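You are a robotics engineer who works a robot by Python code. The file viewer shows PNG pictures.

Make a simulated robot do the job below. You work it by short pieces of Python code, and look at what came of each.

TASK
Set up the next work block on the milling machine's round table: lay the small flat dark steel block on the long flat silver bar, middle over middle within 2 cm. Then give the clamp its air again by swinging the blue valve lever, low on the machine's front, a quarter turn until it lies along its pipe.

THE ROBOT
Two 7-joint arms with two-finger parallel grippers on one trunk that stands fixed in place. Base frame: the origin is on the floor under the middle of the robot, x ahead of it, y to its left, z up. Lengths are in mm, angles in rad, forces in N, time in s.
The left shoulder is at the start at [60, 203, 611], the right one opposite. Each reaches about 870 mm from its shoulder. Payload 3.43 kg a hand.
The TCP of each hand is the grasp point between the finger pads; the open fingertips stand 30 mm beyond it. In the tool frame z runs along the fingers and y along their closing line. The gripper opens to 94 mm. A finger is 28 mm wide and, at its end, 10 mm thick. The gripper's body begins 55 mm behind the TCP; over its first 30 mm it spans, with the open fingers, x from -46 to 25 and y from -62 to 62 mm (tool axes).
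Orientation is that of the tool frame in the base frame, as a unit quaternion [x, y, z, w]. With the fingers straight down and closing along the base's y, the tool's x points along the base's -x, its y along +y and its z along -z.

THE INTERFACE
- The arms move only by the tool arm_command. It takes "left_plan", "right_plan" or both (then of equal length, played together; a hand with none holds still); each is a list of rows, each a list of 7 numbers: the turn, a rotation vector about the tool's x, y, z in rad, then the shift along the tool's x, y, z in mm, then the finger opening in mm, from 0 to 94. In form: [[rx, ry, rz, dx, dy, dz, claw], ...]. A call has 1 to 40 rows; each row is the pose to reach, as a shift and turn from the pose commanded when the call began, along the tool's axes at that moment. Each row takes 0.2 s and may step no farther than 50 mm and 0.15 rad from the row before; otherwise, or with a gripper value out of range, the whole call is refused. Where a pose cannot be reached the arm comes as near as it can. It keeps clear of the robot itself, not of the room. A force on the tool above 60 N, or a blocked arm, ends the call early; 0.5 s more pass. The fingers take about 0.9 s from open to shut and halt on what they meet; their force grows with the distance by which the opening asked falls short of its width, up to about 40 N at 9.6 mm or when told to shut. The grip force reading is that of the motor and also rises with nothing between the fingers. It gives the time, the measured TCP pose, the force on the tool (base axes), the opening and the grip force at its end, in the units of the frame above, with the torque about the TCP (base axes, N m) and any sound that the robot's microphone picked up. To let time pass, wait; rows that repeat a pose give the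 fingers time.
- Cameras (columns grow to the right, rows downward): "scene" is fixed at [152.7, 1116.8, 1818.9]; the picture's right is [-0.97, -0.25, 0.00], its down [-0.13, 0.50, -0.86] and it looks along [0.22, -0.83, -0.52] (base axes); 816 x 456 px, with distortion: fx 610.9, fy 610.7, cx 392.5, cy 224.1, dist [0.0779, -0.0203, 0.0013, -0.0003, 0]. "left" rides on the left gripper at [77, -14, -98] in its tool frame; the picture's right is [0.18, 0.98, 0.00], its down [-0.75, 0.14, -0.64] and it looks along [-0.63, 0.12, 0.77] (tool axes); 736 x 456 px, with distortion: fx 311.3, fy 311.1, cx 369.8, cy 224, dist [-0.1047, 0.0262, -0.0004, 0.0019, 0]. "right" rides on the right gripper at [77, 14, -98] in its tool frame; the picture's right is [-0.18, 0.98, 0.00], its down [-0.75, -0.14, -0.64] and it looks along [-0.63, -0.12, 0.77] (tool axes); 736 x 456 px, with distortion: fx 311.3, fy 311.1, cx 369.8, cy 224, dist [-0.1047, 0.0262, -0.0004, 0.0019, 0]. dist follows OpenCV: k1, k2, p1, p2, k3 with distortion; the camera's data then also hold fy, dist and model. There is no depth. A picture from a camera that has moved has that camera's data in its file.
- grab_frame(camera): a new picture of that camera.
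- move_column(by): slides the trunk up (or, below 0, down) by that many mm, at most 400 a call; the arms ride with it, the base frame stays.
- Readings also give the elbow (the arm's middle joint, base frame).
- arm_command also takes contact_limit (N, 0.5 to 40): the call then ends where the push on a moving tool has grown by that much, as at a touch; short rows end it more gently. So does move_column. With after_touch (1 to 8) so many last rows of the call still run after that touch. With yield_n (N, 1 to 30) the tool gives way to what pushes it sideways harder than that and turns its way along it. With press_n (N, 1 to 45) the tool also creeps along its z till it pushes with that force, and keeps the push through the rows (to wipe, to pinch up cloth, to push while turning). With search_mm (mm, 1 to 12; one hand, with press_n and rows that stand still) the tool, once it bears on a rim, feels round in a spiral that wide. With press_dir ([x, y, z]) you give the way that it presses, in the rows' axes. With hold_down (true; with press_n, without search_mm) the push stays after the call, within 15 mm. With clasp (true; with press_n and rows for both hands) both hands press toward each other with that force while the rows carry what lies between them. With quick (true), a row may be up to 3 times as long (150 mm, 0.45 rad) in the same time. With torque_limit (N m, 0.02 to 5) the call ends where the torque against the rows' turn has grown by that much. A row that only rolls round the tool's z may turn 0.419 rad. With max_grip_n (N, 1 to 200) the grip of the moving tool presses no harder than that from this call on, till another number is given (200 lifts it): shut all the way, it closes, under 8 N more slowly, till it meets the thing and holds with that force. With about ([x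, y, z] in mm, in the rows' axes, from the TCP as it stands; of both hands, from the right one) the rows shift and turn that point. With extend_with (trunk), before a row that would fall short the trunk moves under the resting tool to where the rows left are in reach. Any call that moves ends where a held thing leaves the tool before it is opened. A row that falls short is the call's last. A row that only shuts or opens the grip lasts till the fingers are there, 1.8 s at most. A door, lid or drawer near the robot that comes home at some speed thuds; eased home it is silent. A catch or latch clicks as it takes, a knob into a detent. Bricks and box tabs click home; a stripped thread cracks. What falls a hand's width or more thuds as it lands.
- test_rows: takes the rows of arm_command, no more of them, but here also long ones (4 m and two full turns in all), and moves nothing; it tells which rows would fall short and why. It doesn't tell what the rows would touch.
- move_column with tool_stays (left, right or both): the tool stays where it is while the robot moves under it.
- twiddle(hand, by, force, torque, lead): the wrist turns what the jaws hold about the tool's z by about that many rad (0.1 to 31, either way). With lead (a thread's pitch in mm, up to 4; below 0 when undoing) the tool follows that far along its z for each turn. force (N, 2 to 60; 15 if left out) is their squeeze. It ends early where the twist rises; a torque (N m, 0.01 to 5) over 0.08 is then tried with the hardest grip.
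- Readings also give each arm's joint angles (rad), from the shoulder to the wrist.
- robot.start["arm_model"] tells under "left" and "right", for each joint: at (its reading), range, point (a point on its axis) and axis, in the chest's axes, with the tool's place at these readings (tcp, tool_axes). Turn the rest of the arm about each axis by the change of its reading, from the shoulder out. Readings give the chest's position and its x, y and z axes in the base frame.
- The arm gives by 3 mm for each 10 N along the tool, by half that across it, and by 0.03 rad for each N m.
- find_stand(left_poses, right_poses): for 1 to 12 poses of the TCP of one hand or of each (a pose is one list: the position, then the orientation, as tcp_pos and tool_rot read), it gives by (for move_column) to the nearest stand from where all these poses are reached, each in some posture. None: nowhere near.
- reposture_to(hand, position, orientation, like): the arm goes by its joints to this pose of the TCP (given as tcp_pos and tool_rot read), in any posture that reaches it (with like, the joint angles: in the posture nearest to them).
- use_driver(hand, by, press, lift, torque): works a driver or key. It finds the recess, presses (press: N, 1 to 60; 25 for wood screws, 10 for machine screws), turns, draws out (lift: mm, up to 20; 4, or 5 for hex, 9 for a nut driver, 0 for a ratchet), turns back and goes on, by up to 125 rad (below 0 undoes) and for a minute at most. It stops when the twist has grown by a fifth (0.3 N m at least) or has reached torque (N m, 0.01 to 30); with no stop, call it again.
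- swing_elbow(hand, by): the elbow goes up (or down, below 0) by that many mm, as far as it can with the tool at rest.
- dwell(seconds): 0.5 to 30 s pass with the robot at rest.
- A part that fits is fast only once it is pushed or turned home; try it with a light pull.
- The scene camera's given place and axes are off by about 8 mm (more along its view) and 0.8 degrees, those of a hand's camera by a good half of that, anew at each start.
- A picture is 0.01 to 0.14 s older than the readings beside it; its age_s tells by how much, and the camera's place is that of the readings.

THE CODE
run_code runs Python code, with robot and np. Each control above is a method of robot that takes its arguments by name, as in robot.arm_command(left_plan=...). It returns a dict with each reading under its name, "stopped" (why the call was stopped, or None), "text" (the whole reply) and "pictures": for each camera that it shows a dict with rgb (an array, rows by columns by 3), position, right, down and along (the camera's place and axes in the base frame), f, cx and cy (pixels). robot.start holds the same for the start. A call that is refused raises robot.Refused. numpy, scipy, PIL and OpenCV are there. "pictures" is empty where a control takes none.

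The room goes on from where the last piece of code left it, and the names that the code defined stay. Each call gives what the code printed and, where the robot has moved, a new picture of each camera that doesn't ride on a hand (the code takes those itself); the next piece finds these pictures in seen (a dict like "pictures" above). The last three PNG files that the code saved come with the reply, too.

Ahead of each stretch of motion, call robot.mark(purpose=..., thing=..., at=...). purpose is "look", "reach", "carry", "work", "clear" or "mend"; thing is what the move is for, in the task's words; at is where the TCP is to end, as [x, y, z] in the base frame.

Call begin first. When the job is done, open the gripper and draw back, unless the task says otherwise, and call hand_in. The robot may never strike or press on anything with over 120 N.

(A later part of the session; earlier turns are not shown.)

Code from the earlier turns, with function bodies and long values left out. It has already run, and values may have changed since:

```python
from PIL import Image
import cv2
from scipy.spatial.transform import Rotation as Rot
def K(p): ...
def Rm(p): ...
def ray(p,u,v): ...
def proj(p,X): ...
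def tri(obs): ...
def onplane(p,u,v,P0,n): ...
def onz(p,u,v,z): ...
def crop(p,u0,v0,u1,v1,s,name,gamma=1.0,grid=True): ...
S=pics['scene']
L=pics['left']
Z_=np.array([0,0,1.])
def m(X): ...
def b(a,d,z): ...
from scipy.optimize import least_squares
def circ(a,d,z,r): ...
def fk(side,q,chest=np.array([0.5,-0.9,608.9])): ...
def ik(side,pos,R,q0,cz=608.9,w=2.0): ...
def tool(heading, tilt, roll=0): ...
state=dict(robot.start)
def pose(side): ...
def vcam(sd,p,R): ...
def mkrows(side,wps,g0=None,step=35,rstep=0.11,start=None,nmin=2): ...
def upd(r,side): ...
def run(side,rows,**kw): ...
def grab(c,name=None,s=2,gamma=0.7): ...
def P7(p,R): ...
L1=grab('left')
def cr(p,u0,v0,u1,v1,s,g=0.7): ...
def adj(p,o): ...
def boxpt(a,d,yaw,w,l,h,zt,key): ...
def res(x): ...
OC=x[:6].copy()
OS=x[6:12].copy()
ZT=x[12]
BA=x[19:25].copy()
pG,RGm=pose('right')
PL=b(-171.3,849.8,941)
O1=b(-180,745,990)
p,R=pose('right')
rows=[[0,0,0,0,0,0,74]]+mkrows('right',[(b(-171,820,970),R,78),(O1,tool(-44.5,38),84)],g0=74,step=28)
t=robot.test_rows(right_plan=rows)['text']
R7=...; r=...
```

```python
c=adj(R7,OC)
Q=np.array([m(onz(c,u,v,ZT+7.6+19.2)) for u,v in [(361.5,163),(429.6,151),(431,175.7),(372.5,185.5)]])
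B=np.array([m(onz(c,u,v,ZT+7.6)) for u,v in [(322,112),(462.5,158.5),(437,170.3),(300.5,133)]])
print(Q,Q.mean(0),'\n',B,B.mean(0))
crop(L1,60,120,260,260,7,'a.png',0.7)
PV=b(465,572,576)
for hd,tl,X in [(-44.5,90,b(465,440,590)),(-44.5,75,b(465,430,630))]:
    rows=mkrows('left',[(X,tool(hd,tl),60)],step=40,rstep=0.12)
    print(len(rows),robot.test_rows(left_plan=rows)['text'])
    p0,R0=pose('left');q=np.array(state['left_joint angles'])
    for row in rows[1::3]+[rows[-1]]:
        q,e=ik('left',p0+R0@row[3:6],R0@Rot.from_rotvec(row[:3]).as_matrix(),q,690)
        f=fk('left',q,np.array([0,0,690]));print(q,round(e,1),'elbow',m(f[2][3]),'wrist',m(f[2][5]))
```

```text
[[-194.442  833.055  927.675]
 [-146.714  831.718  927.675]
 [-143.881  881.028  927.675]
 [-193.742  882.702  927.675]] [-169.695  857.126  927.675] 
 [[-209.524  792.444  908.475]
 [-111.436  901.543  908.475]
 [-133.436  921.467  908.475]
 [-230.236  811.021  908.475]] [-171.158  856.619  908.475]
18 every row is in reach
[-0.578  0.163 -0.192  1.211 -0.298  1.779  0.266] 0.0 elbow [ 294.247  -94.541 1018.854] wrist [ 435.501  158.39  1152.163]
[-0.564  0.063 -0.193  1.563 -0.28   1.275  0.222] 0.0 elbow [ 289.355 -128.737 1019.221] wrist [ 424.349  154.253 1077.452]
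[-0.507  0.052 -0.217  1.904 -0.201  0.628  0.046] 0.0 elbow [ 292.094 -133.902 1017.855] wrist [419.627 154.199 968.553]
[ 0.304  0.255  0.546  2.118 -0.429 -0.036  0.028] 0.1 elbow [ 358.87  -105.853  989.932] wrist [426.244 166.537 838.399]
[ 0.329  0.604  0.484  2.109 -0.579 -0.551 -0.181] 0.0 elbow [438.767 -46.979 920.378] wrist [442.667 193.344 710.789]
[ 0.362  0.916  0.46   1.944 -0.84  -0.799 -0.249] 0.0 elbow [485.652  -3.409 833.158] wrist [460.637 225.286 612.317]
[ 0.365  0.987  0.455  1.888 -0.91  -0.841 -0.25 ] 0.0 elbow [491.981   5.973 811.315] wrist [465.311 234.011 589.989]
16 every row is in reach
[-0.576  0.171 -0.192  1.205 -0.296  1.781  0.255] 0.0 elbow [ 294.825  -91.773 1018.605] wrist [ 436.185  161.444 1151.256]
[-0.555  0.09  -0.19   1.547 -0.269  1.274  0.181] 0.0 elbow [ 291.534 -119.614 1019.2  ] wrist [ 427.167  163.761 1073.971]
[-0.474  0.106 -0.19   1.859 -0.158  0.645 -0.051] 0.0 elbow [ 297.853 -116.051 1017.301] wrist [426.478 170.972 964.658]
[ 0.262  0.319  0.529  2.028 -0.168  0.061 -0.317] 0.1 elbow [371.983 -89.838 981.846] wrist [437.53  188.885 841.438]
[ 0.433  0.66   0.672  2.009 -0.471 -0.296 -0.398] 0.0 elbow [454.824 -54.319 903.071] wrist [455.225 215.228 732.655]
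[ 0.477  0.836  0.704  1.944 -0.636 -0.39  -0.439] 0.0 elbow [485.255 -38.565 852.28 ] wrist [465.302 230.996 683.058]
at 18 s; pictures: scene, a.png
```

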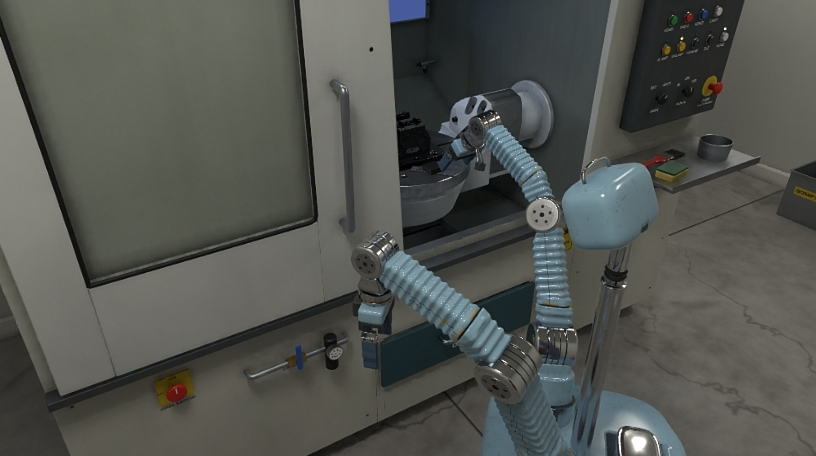

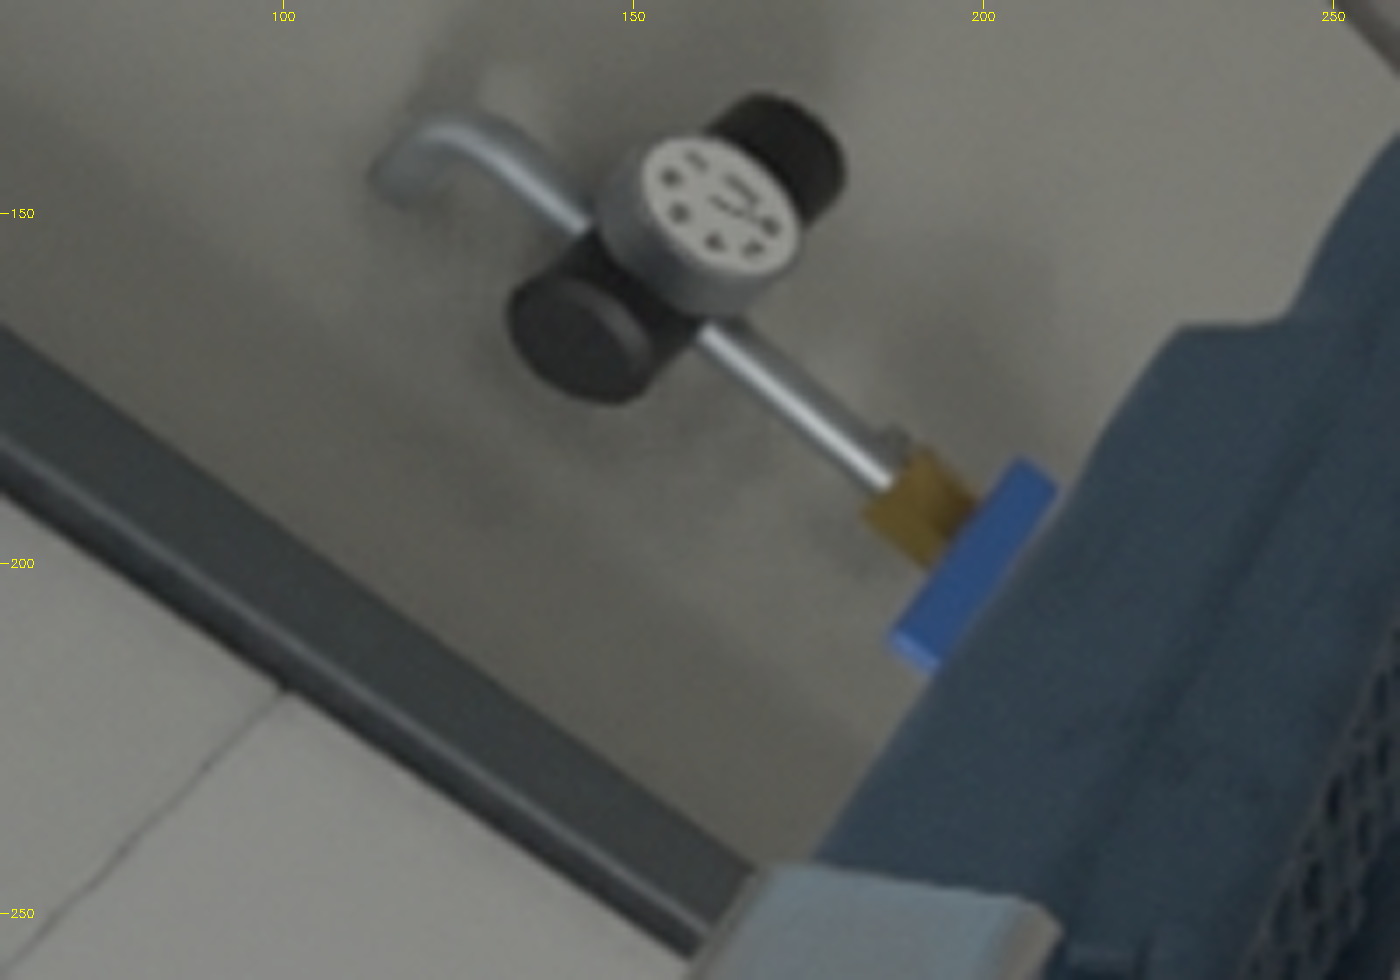

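```python
W1=b(465,425,635)
robot.mark(purpose='reach',thing='blue valve lever',at=W1.tolist())
rl=mkrows('left',[(W1,tool(-44.5,73),64)],step=38,rstep=0.11)
rr=mkrows('right',[(b(-215,480,950),tool(-44.5,22),84)],g0=84,nmin=len(rl))
t=robot.test_rows(left_plan=rl,right_plan=rr)['text'];print(len(rl),len(rr),t)
if 'every row' in t and 'short' not in t:
    r=robot.arm_command(left_plan=rl,right_plan=rr);upd(r,'left');upd(r,'right')
    L2=grab('left','a.png');gL2=state['left_finger_gap']
```

```text
17 17 every row is in reach
t 22.9 stopped None
tcp [628.7  30.3 637. ] m [462.273 427.183 637.   ] z axis [-0.003  0.956 -0.293] y axis [1.    0.004 0.   ]
  wrist_force [-1.0, 0.1, -1.0]
  moment [0.0, 0.0, 0.02]
  finger_gap 63.0
  grip_force 0.1
  joint angles [0.681, 0.991, 1.042, 1.957, 0.113, -0.272, -1.356]
  elbow [313.0, 416.3, 794.3]
 chest [1.1, 0.8, 689.8] {"left joints allow a turn about the tool's z of": [4.712, -6.109], "right joints allow a turn about the tool's z of": [3.84, -3.665]}
t 22.9 stopped None
tcp [ 194.3 -491.   945.6] m [-214.019  482.731  945.6  ] z axis [ 0.001  0.379 -0.925] y axis [ 1.    -0.001  0.   ]
  wrist_force [-0.3, -0.4, 0.6]
  moment [-0.03, -0.01, 0.03]
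  finger_gap 83.0
  grip_force 0.1
  joint angles [1.536, -0.623, 0.209, 1.614, 0.248, 1.461, -0.541]
  elbow [63.3, -144.1, 1030.2]
 chest [1.1, 0.8, 689.8] {"left joints allow a turn about the tool's z of": [4.712, -6.109], "right joints allow a turn about the tool's z of": [3.84, -3.665]}
at 23 s; pictures: scene, a.png
```

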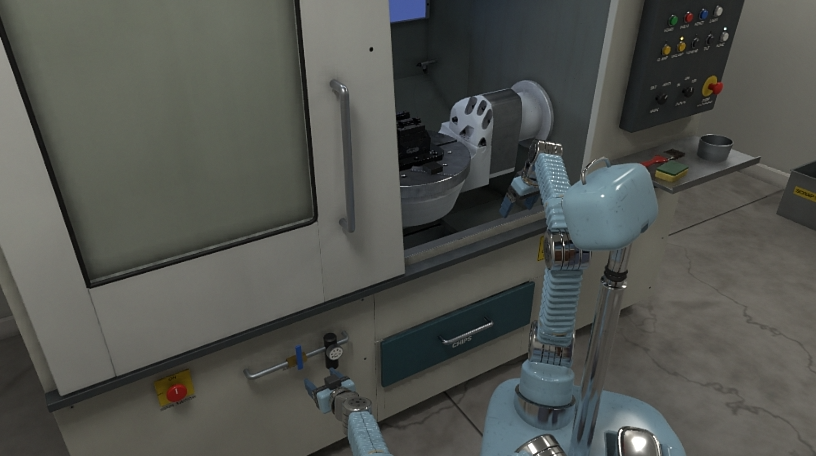

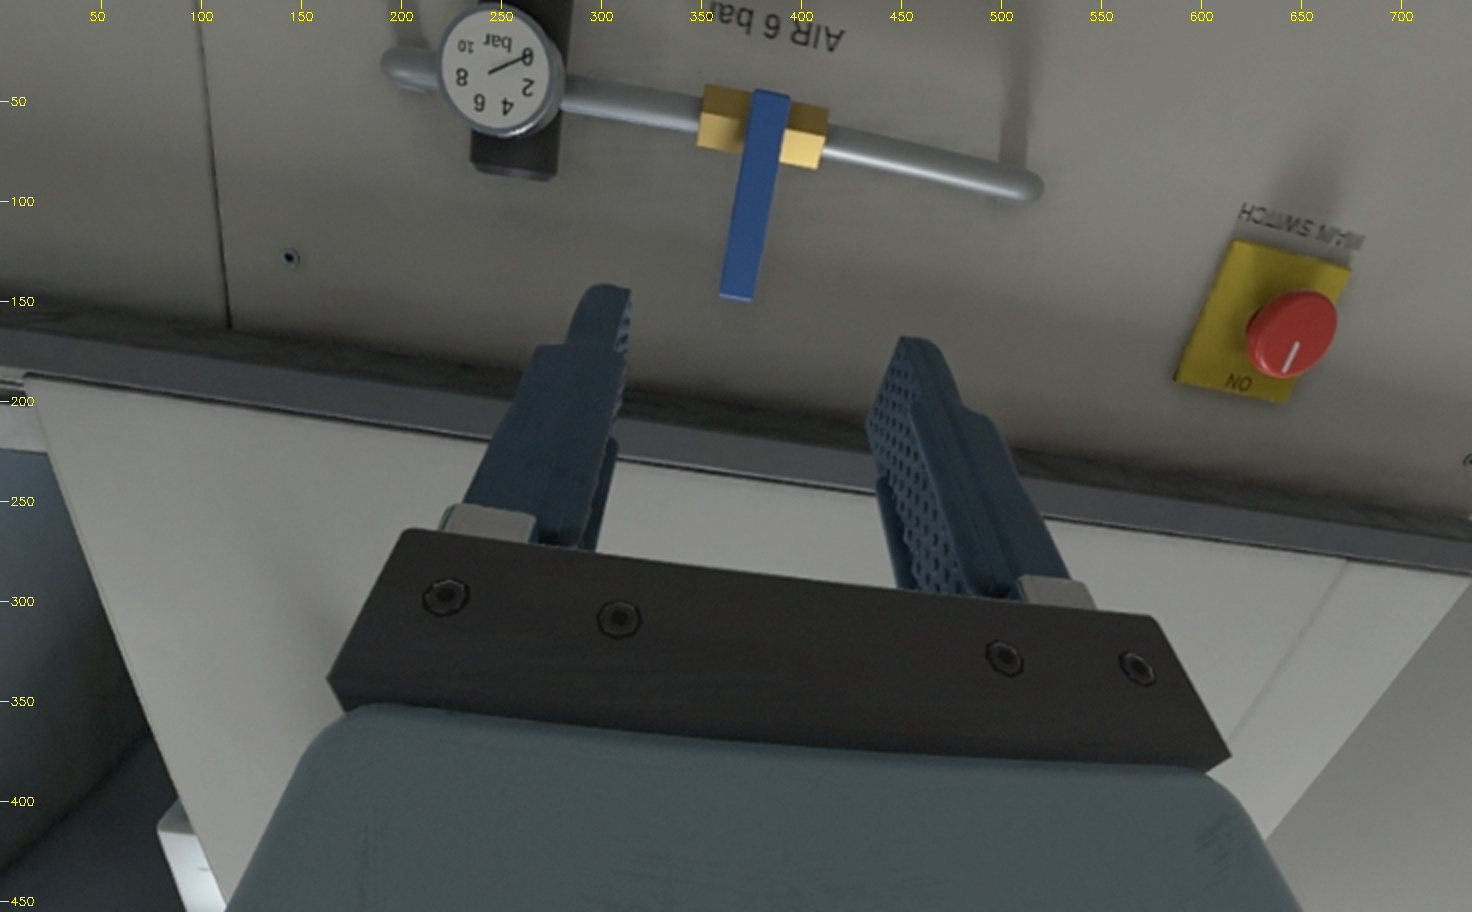

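```python
Sc=adj(S,OS)
print(m(tri([(L2,367.5,148),(L,171.5,239.5),(Sc,298,346.5)])[0]),m(tri([(L2,385.5,45.5),(L,192.5,210),(Sc,300,368.7)])[0]))
W2=b(465,505,610)
robot.mark(purpose='reach',thing='blue valve lever',at=W2.tolist())
rows=mkrows('left',[(W2,tool(-44.5,90),46)],step=25,rstep=0.08)
t=robot.test_rows(left_plan=rows)['text'];print(t)
if 'every row' in t:
    r=run('left',rows)
    L3=grab('left','a.png');gL3=state['left_finger_gap']
    crop(L2,290,30,470,225,6,'b.png',0.7);crop(L3,300,60,470,235,7,'c.png',0.7)
```

```text
[465.168 579.85  632.66 ] [465.642 578.289 551.484]
every row is in reach
t 24.5 stopped None
tcp [686.2 -19.3 607.6] m [467.198 502.96  607.6  ] z axis [0.004 1.    0.001] y axis [ 1.    -0.004 -0.001]
  wrist_force [-0.3, -1.0, -0.4]
  moment [0.01, 0.0, 0.0]
  finger_gap 45.7
  grip_force 0.0
  joint angles [0.675, 1.538, 1.241, 1.693, -0.309, -0.274, -1.447]
  elbow [349.6, 380.6, 626.4]
 chest [1.2, 0.7, 689.8] {"left joints allow a turn about the tool's z of": [4.538, -6.109]}
at 24 s; pictures: scene, a.png, b.png, c.png
```

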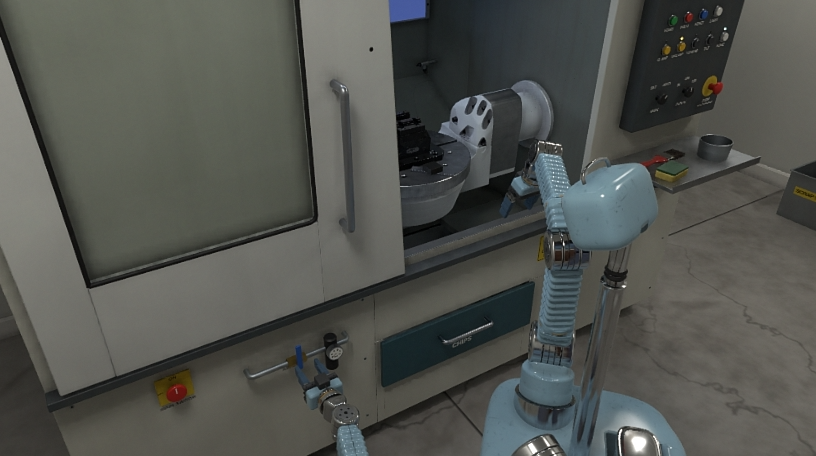

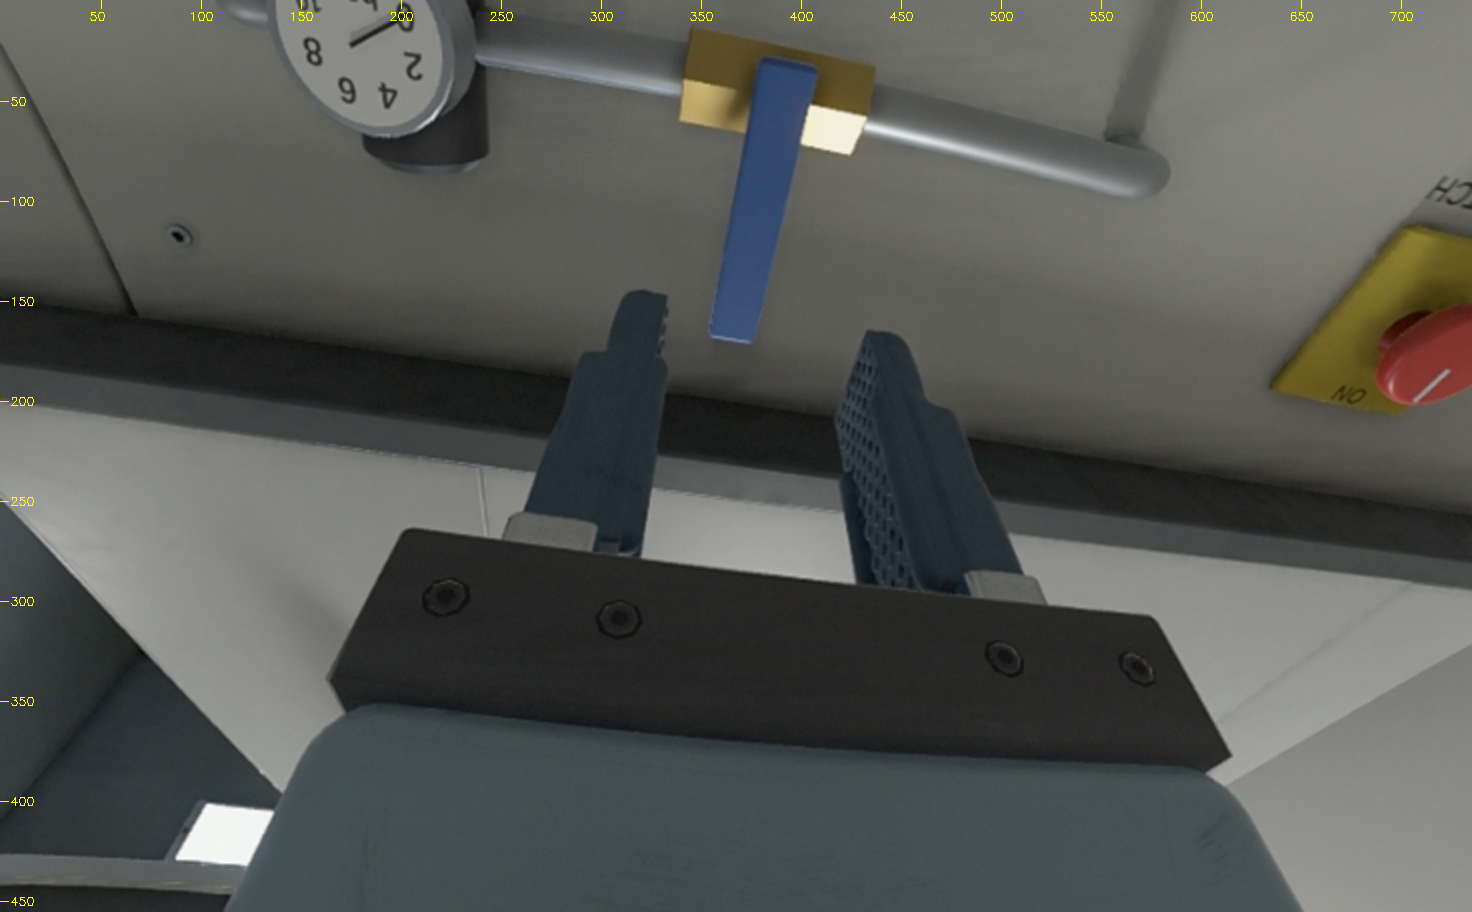

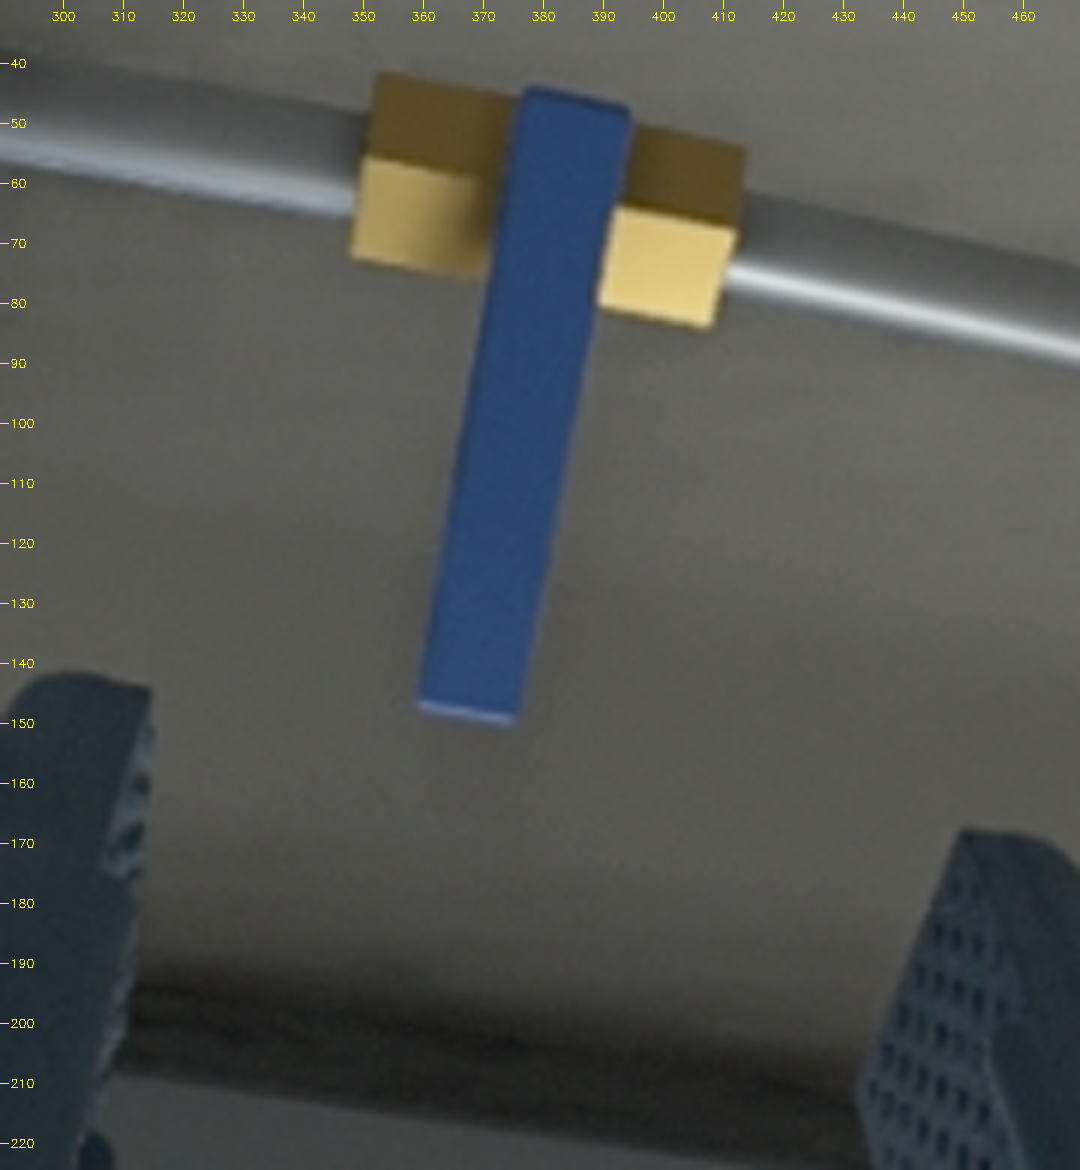

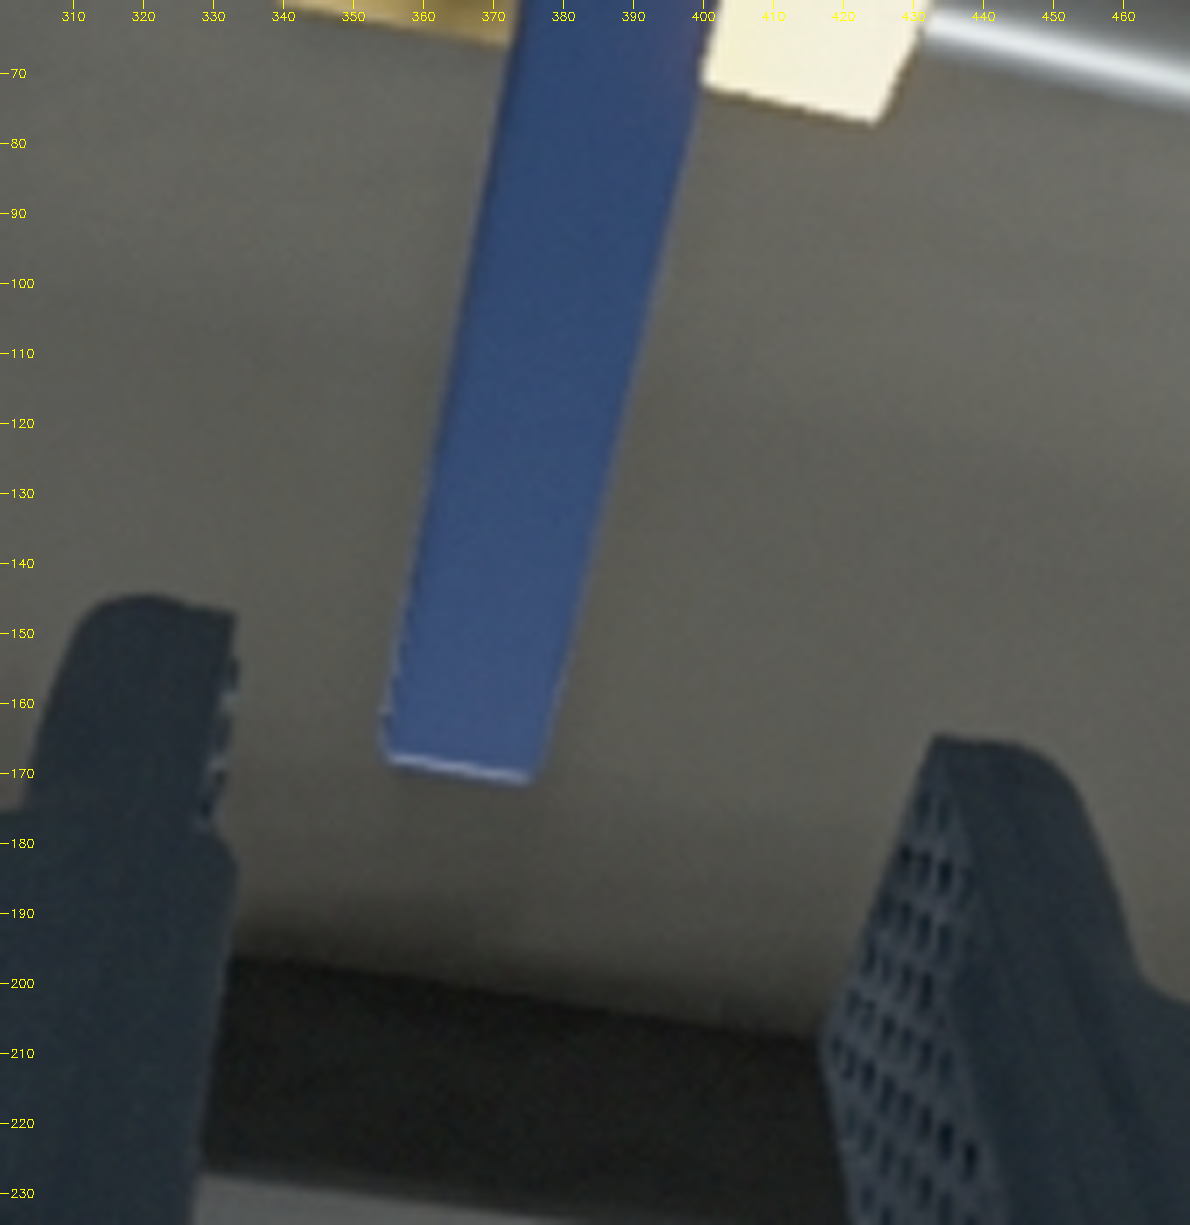

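```python
crop(L3,325,0,455,90,10,'a.png',0.7)
Image.fromarray(np.hstack([cr(L,155,195,205,250,14),cr(L1,175,170,225,225,14)])).save('b.png')
Image.fromarray(np.hstack([cr(L,250,125,300,205,10),cr(L,450,160,500,240,10)])).save('c.png')
```

```text
at 24 s; pictures: a.png, b.png, c.png
```

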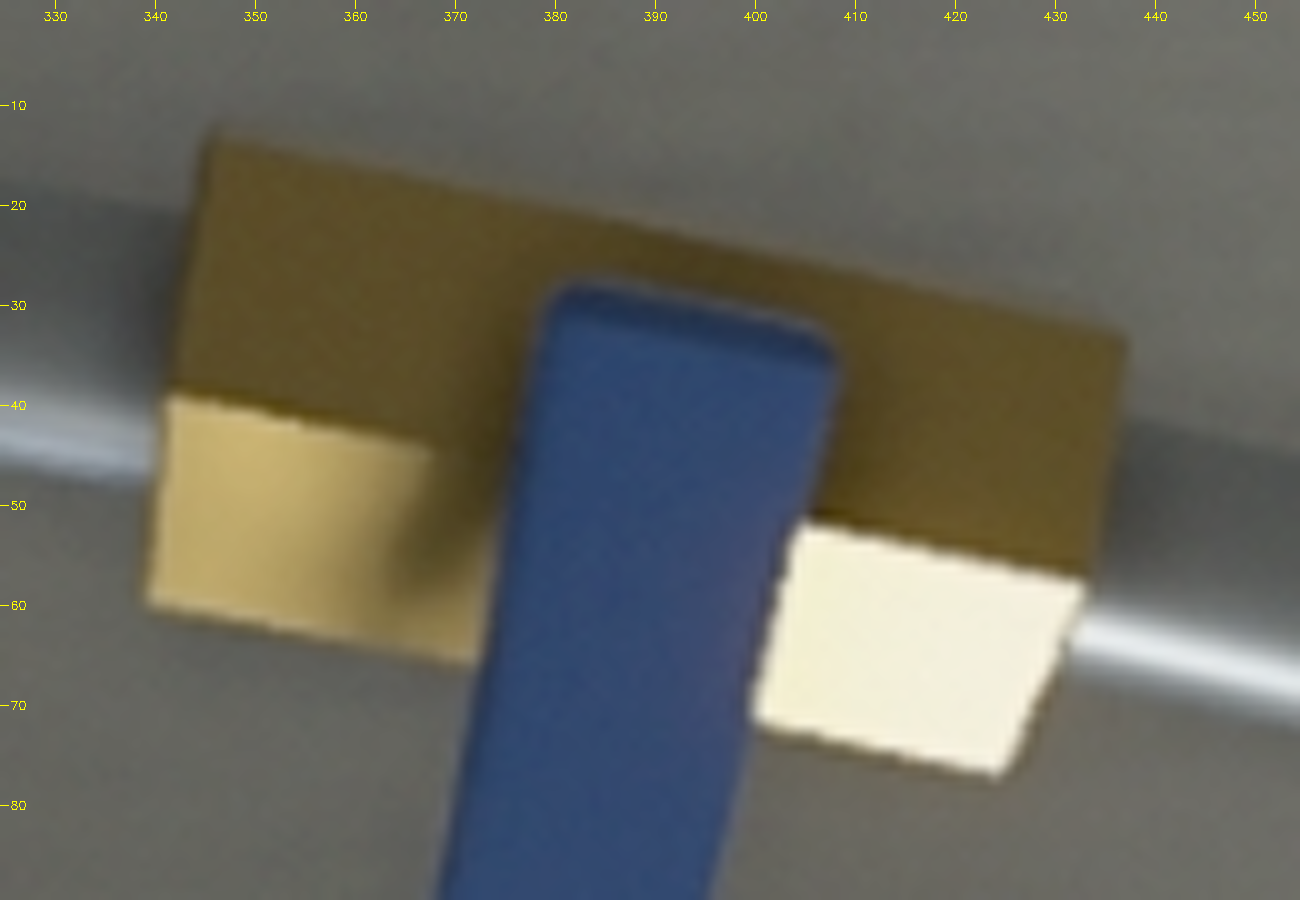

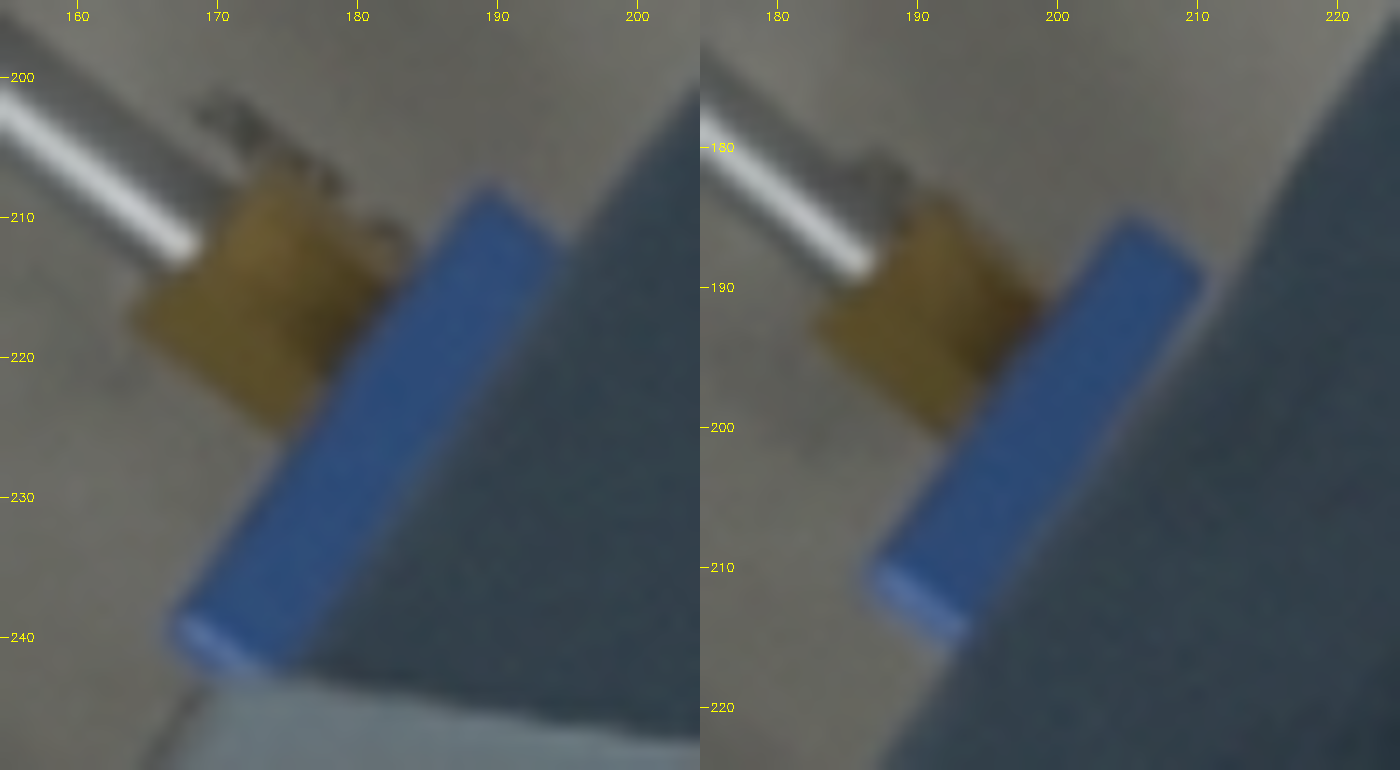

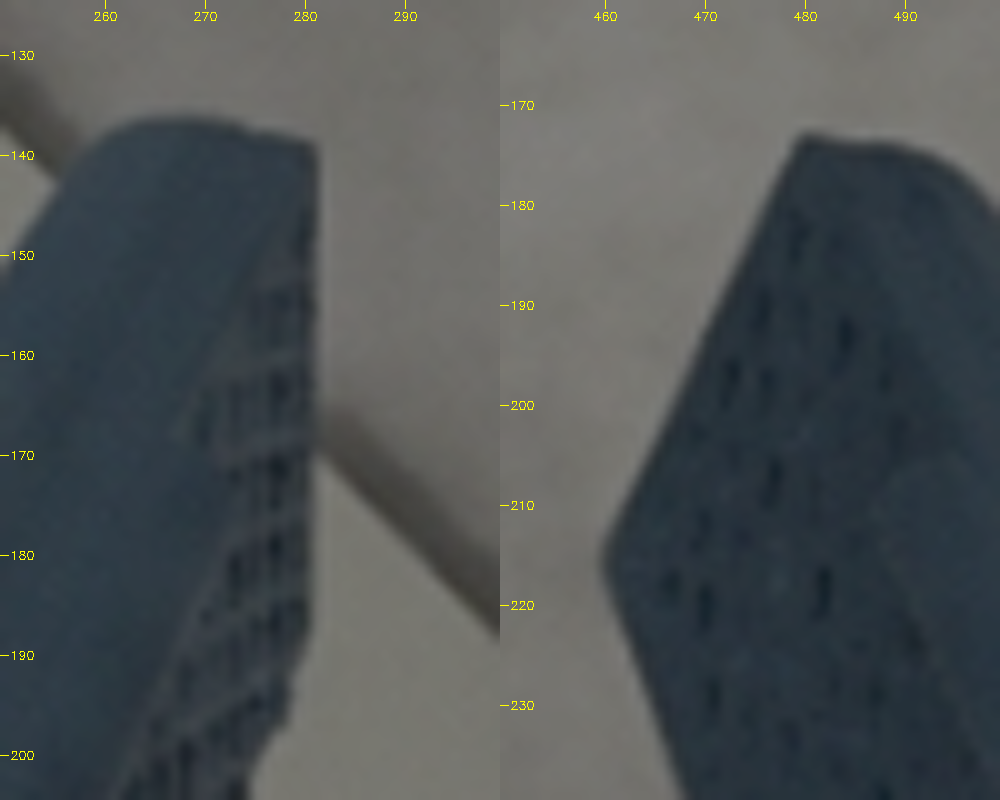

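```python
cl0=vcam('left',np.zeros(3),np.eye(3))
ob={
'TR':[(L2,(358.7,147.5)),(L3,(354.3,168)),(L,(167.3,238.3)),(L1,(186.8,209.8))],
'TL':[(L2,(375.7,150.2)),(L3,(376.3,171.5)),(L1,(193.7,214.5))],
'BR':[(L2,(376.8,45.3)),(L3,(379,30.7)),(L,(189.5,207.2)),(L1,(205.3,184.3))],
'BL':[(L2,(395,49)),(L3,(408.8,36.6)),(L,(195.2,212.3)),(L1,(211,189.3))],
'hR':[(L2,(350,55.3)),(L3,(341,38.8))],
'hL':[(L2,(412.3,67.7)),(L3,(433.3,57.8))],
'hRu':[(L2,(347.7,72.2)),(L3,(338.8,60))],
'hLu':[(L2,(408,84.2)),(L3,(424.7,77.2))],
'hRd':[(L2,(352.2,41.2)),(L3,(345.3,12.5))],
'hLd':[(L2,(414,54)),(L3,(437.3,33.3))],
'gauge':[(L2,(247.5,34.5)),(L,(139.6,170.5)),(L1,(162.3,148.8))],
'scr':[(L2,(144.5,127.8)),(L3,(88.5,117.5))],
}
obf=[(94,1,-1,(281.3,138.7)),(94,-1,-1,(280.6,188)),(94,1,1,(479.7,172.6)),(94,-1,1,(459.3,215.5)),(63,1,-1,(314.7,144)),(63,1,1,(449.7,167.2)),(63,-1,1,(431.8,211)),(45.7,1,-1,(333.2,147)),(45.7,1,1,(433,164.3)),(45.7,-1,1,(416.5,208.5))]
def model(y):
    a,d,z,w,up,dn,dh,hl,hr,yaw=y[:10]
    def Pt(da,dd,dz): return b(a+da*np.cos(yaw)+dd*np.sin(yaw),d-da*np.sin(yaw)+dd*np.cos(yaw),z+dz)
    M={'TR':Pt(-w/2,0,up),'TL':Pt(w/2,0,up),'BR':Pt(-w/2,0,-dn),'BL':Pt(w/2,0,-dn),'gauge':Pt(y[10],y[11],0),'scr':Pt(*y[12:15])}
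    for s_,k in ((-1,'hR'),(1,'hL')):
        M[k]=Pt(s_*hl/2,dh,0);M[k+'u']=Pt(s_*hl/2,dh+hr/2,hr*.866);M[k+'d']=Pt(s_*hl/2,dh+hr/2,-hr*.866)
    return M
def res(x):
    oc,ft=x[:6],x[6:9];M=model(x[9:]);out=[]
    for k,o in ob.items():
        for p,uv in o: out+=list((proj(adj(p,oc),M[k])[0]-uv)/0.7)
    for g,sx,sy,uv in obf: out+=list((proj(adj(cl0,oc),[sx*ft[0],sy*(g/2+ft[2]),ft[1]])[0]-uv)/0.8)
    out+=list(oc[:3]/[3,3,6])+list(oc[3:]/0.006)+[(ft[0]-13.5)/1,(ft[1]-30)/0.7,ft[2]/1]
    return out
x0=np.r_[np.zeros(6),14,30,0,465,575,572,16,62,20,12,55,16,0,-105,-15,-230,50,50]
s=least_squares(res,x0,x_scale='jac');x=s.x;sd=np.sqrt(np.diag(np.linalg.inv(s.jac.T@s.jac)))
print('cam',x[:6],'ft',x[6:9],'\n',x[9:],'\n',sd[9:],'\n',np.array(s.fun).round(1))
OL=x[:6].copy();LV=x[9:].copy()
```

```text
cam [ -9.204   1.541 -10.789   0.003   0.018   0.01 ] ft [14.129 29.47   2.163] 
 [ 463.384  581.778  556.98    15.504   74.373   10.061   14.663   55.264
   15.026    0.002 -109.16    -8.206 -238.107   65.649   98.516] 
 [0.275 1.091 0.631 0.341 0.619 0.257 1.297 0.491 0.218 0.011 0.78  1.769
 2.367 3.748 1.198] 
 [ 1.8 -0.2 -1.4  0.5 -0.1 -0.2  0.7 -1.4  1.8 -0.  -0.7  0.6  0.7 -0.5
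  0.7  0.3  0.2 -0.8 -1.9  0.8 -1.  -0.3  1.1  0.5 -1.5 -0.4 -0.3  1.1
 -0.5 -0.2  1.5  0.9 -0.8  0.2  1.   0.9 -0.6  0.4  1.3  0.2 -0.9 -0.4
  0.5 -0.4 -0.2 -0.4  1.6  0.  -1.2  0.1  0.7 -0.3 -0.4 -0.8  0.5  0.
 -0.4 -0.4  0.  -0.7  1.6  1.3 -1.3 -0.7  0.4  1.   0.1  1.6 -1.9 -1.2
 -1.  -1.1 -0.2  0.6  0.1 -0.7  0.8 -0.2 -0.6  0.4  0.5 -0.6  1.3  0.2
 -3.1  0.5 -1.8  0.5  3.   1.7  0.6 -0.8  2.2]
at 24 s; pictures: none, as the robot has not moved
```

```python
S3=seen['scene']
M=model(LV);print({k:proj(Sc,M[k])[0] for k in ('TR','TL','BR','BL','gauge')})
p,R=pose('left')
print(proj(Sc,[p+R@np.array([sx*14,sy*(45.7/2+1.5),30]) for sx in (1,-1) for sy in (1,-1)]))
crop(S3,280,330,360,410,12,'a.png',0.7)
views=[L,L1,L2,L3]
def res2(x):
    oc,ft=x[:6],x[6:9];M=model(x[9:24]);vo=x[24:48].reshape(4,6);os_=x[48:54];out=[]
    for k,o in ob.items():
        for p,uv in o:
            i=[j for j in range(4) if views[j] is p][0]
            out+=list((proj(adj(p,oc+vo[i]),M[k])[0]-uv)/0.5)
    for X,uv in [((M['TR']+M['TL'])/2,(298,346.6)),((M['BR']+M['BL'])/2,(300,368.7)),(M['gauge'],(335.3,353))]: out+=list((proj(adj(S,OS+os_),X)[0]-uv)/0.5)
    for g,sx,sy,uv in obf: out+=list((proj(adj(cl0,oc),[sx*ft[0],sy*(g/2+ft[2]),ft[1]])[0]-uv)/0.8)
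    out+=list(oc[:3]/[4.5,4.5,8])+list(oc[3:]/0.008)+[(ft[0]-13.5)/1,(ft[1]-30)/0.7,ft[2]/1.5]+list((vo/[.7,.7,.7,.002,.002,.002]).ravel())+list(os_/[6,6,10,.004,.004,.008])
    return out
s=least_squares(res2,np.r_[OL,14,30,1.5,LV,np.zeros(30)],x_scale='jac');x=s.x;sd=np.sqrt(np.diag(np.linalg.inv(s.jac.T@s.jac)))
print('cam',x[:6],'ft',x[6:9],'\n',x[9:24],'\n',sd[9:24],'\n',x[24:].reshape(5,6),'\n',np.array(s.fun).round(1))
OL2=x[:6].copy();LV2=x[9:24].copy()
```

```text
{'TR': array([300.36 , 346.245]), 'TL': array([295.238, 348.24 ]), 'BR': array([302.526, 368.439]), 'BL': array([297.532, 370.481]), 'gauge': array([335.255, 354.635])}
[[296.379 371.767]
 [312.553 365.109]
 [295.582 364.225]
 [311.896 357.618]]
cam [-6.62   0.147 -5.882 -0.     0.004  0.   ] ft [13.702 30.001  1.039] 
 [ 462.715  587.095  559.56    15.536   74.449   10.191   15.207   55.496
   15.093   -0.011 -109.502   -5.183 -236.808   62.269   98.104] 
 [0.671 1.492 0.988 0.253 0.536 0.216 1.175 0.513 0.188 0.009 0.689 1.406
 2.549 3.104 1.2  ] 
 [[-0.196  0.042 -0.166 -0.    -0.001 -0.   ]
 [ 0.121 -0.239  0.059  0.001  0.001  0.   ]
 [ 0.95   0.444  0.423 -0.001  0.001  0.001]
 [-0.743 -0.312 -0.417  0.001 -0.    -0.001]
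 [-0.649 -1.127  1.056  0.    -0.     0.003]] 
 [ 0.5 -0.3 -1.   0.2 -0.1 -0.6  0.5 -1.1  0.4  0.1 -0.2  0.3  0.4  0.4
 -0.5 -0.1  1.3 -0.5 -1.1  0.4 -0.4  0.   0.2  0.3 -1.2 -0.   1.   1.
  0.   0.3  0.3  0.9 -0.   0.5  0.1  1.4 -0.1  0.8  0.1 -0.2 -0.1 -0.5
 -0.7 -0.6  0.7 -0.6  0.7 -0.6 -0.5  0.4 -0.2 -0.6  0.4 -0.9  0.2  0.4
 -0.2 -0.6 -0.3 -0.  -0.4 -0.3  0.3  0.2 -0.2 -0.5  0.4 -0.2 -0.2  0.7
 -0.3  0.1 -0.3  0.3 -0.6 -0.2 -0.  -0.3  0.1  0.1 -0.  -0.2  0.6  0.1
  0.3  0.2 -0.4 -0.4  0.4  0.3 -1.5  0.  -0.7 -0.   0.5  0.   0.2  0.
  0.7 -0.3  0.1 -0.2 -0.2 -0.7 -0.   0.2 -0.3  0.1  0.5  0.3  0.2  1.4
  0.6  0.6 -0.6  0.7  0.5 -1.1 -0.4 -0.6  0.3 -0.1 -0.3 -0.1 -0.2  0.1
  0.1 -0.1  0.4]
at 24 s; pictures: a.png
```

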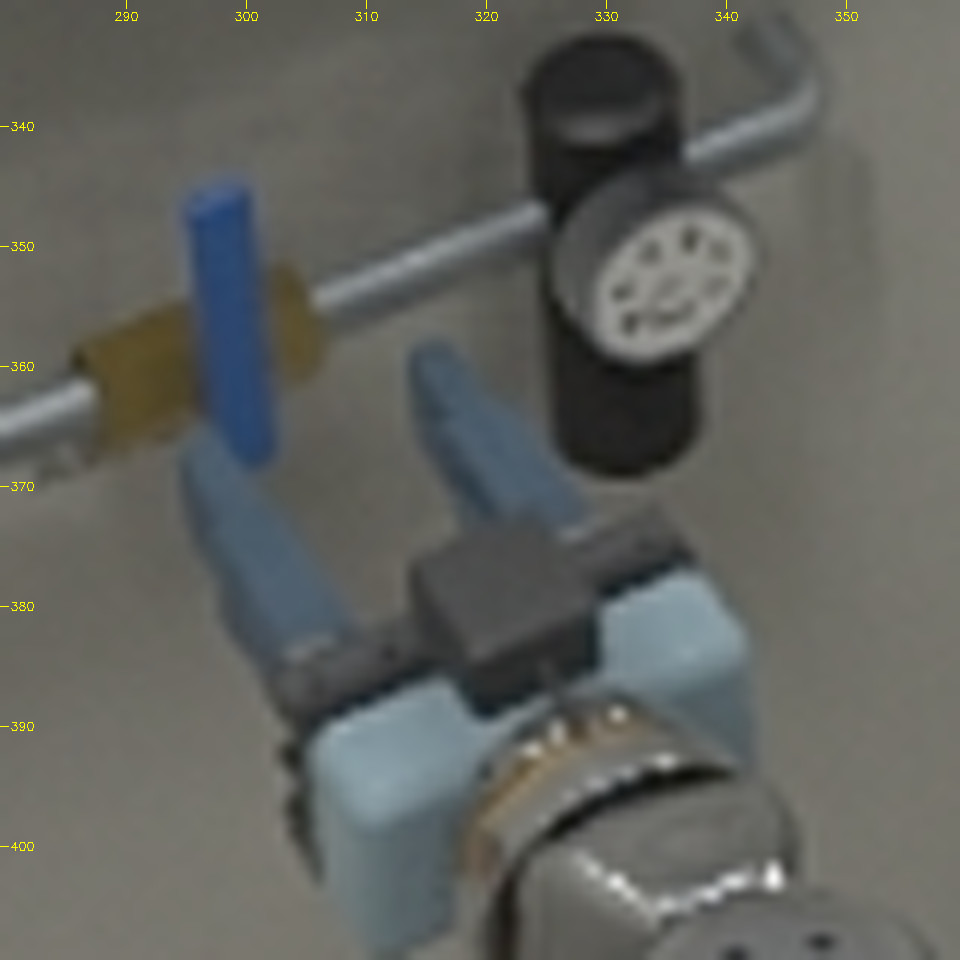

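```python
GL=b(462.9,570,612);RL=tool(-45,90)
robot.mark(purpose='reach',thing='blue valve lever',at=GL.tolist())
rows=mkrows('left',[(GL,RL,38)],step=15)
t=robot.test_rows(left_plan=rows)['text'];print(t)
if 'every row' in t:
    r=run('left',rows,contact_limit=8)
    L4=grab('left','a.png');crop(L4,300,20,490,260,5,'b.png',0.7)
    for o,l in ((OL,LV),(OL2,LV2)):
        M=model(l);print({k:proj(adj(L4,o),M[k])[0].round(1) for k in ('TR','TL','BR','BL','hR','hL')})
```

```text
every row is in reach
t 27.6 stopped None
tcp [730.6 -70.8 613. ] m [461.586 570.725 613.   ] z axis [-0.008  1.     0.003] y axis [1.    0.008 0.003]
  wrist_force [-0.2, 0.1, -0.7]
  moment [0.02, -0.02, 0.0]
  finger_gap 37.0
  grip_force 0.1
  joint angles [0.487, 1.59, 1.257, 1.438, -0.325, -0.202, -1.426]
  elbow [379.7, 320.8, 629.2]
 chest [1.3, 0.5, 689.8] {"left joints allow a turn about the tool's z of": [4.538, -6.283]}
{'TR': array([365.3, 228.3]), 'TL': array([395.4, 232.4]), 'BR': array([409.2,  43.9]), 'BL': array([452.1,  53.6]), 'hR': array([349.1,  54.8]), 'hL': array([481.4,  82.6])}
{'TR': array([362.2, 227.2]), 'TL': array([392.2, 231.3]), 'BR': array([404.3,  43. ]), 'BL': array([447.4,  52.6]), 'hR': array([344.9,  53.9]), 'hL': array([477.4,  81.5])}
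at 28 s; pictures: scene, a.png, b.png
```

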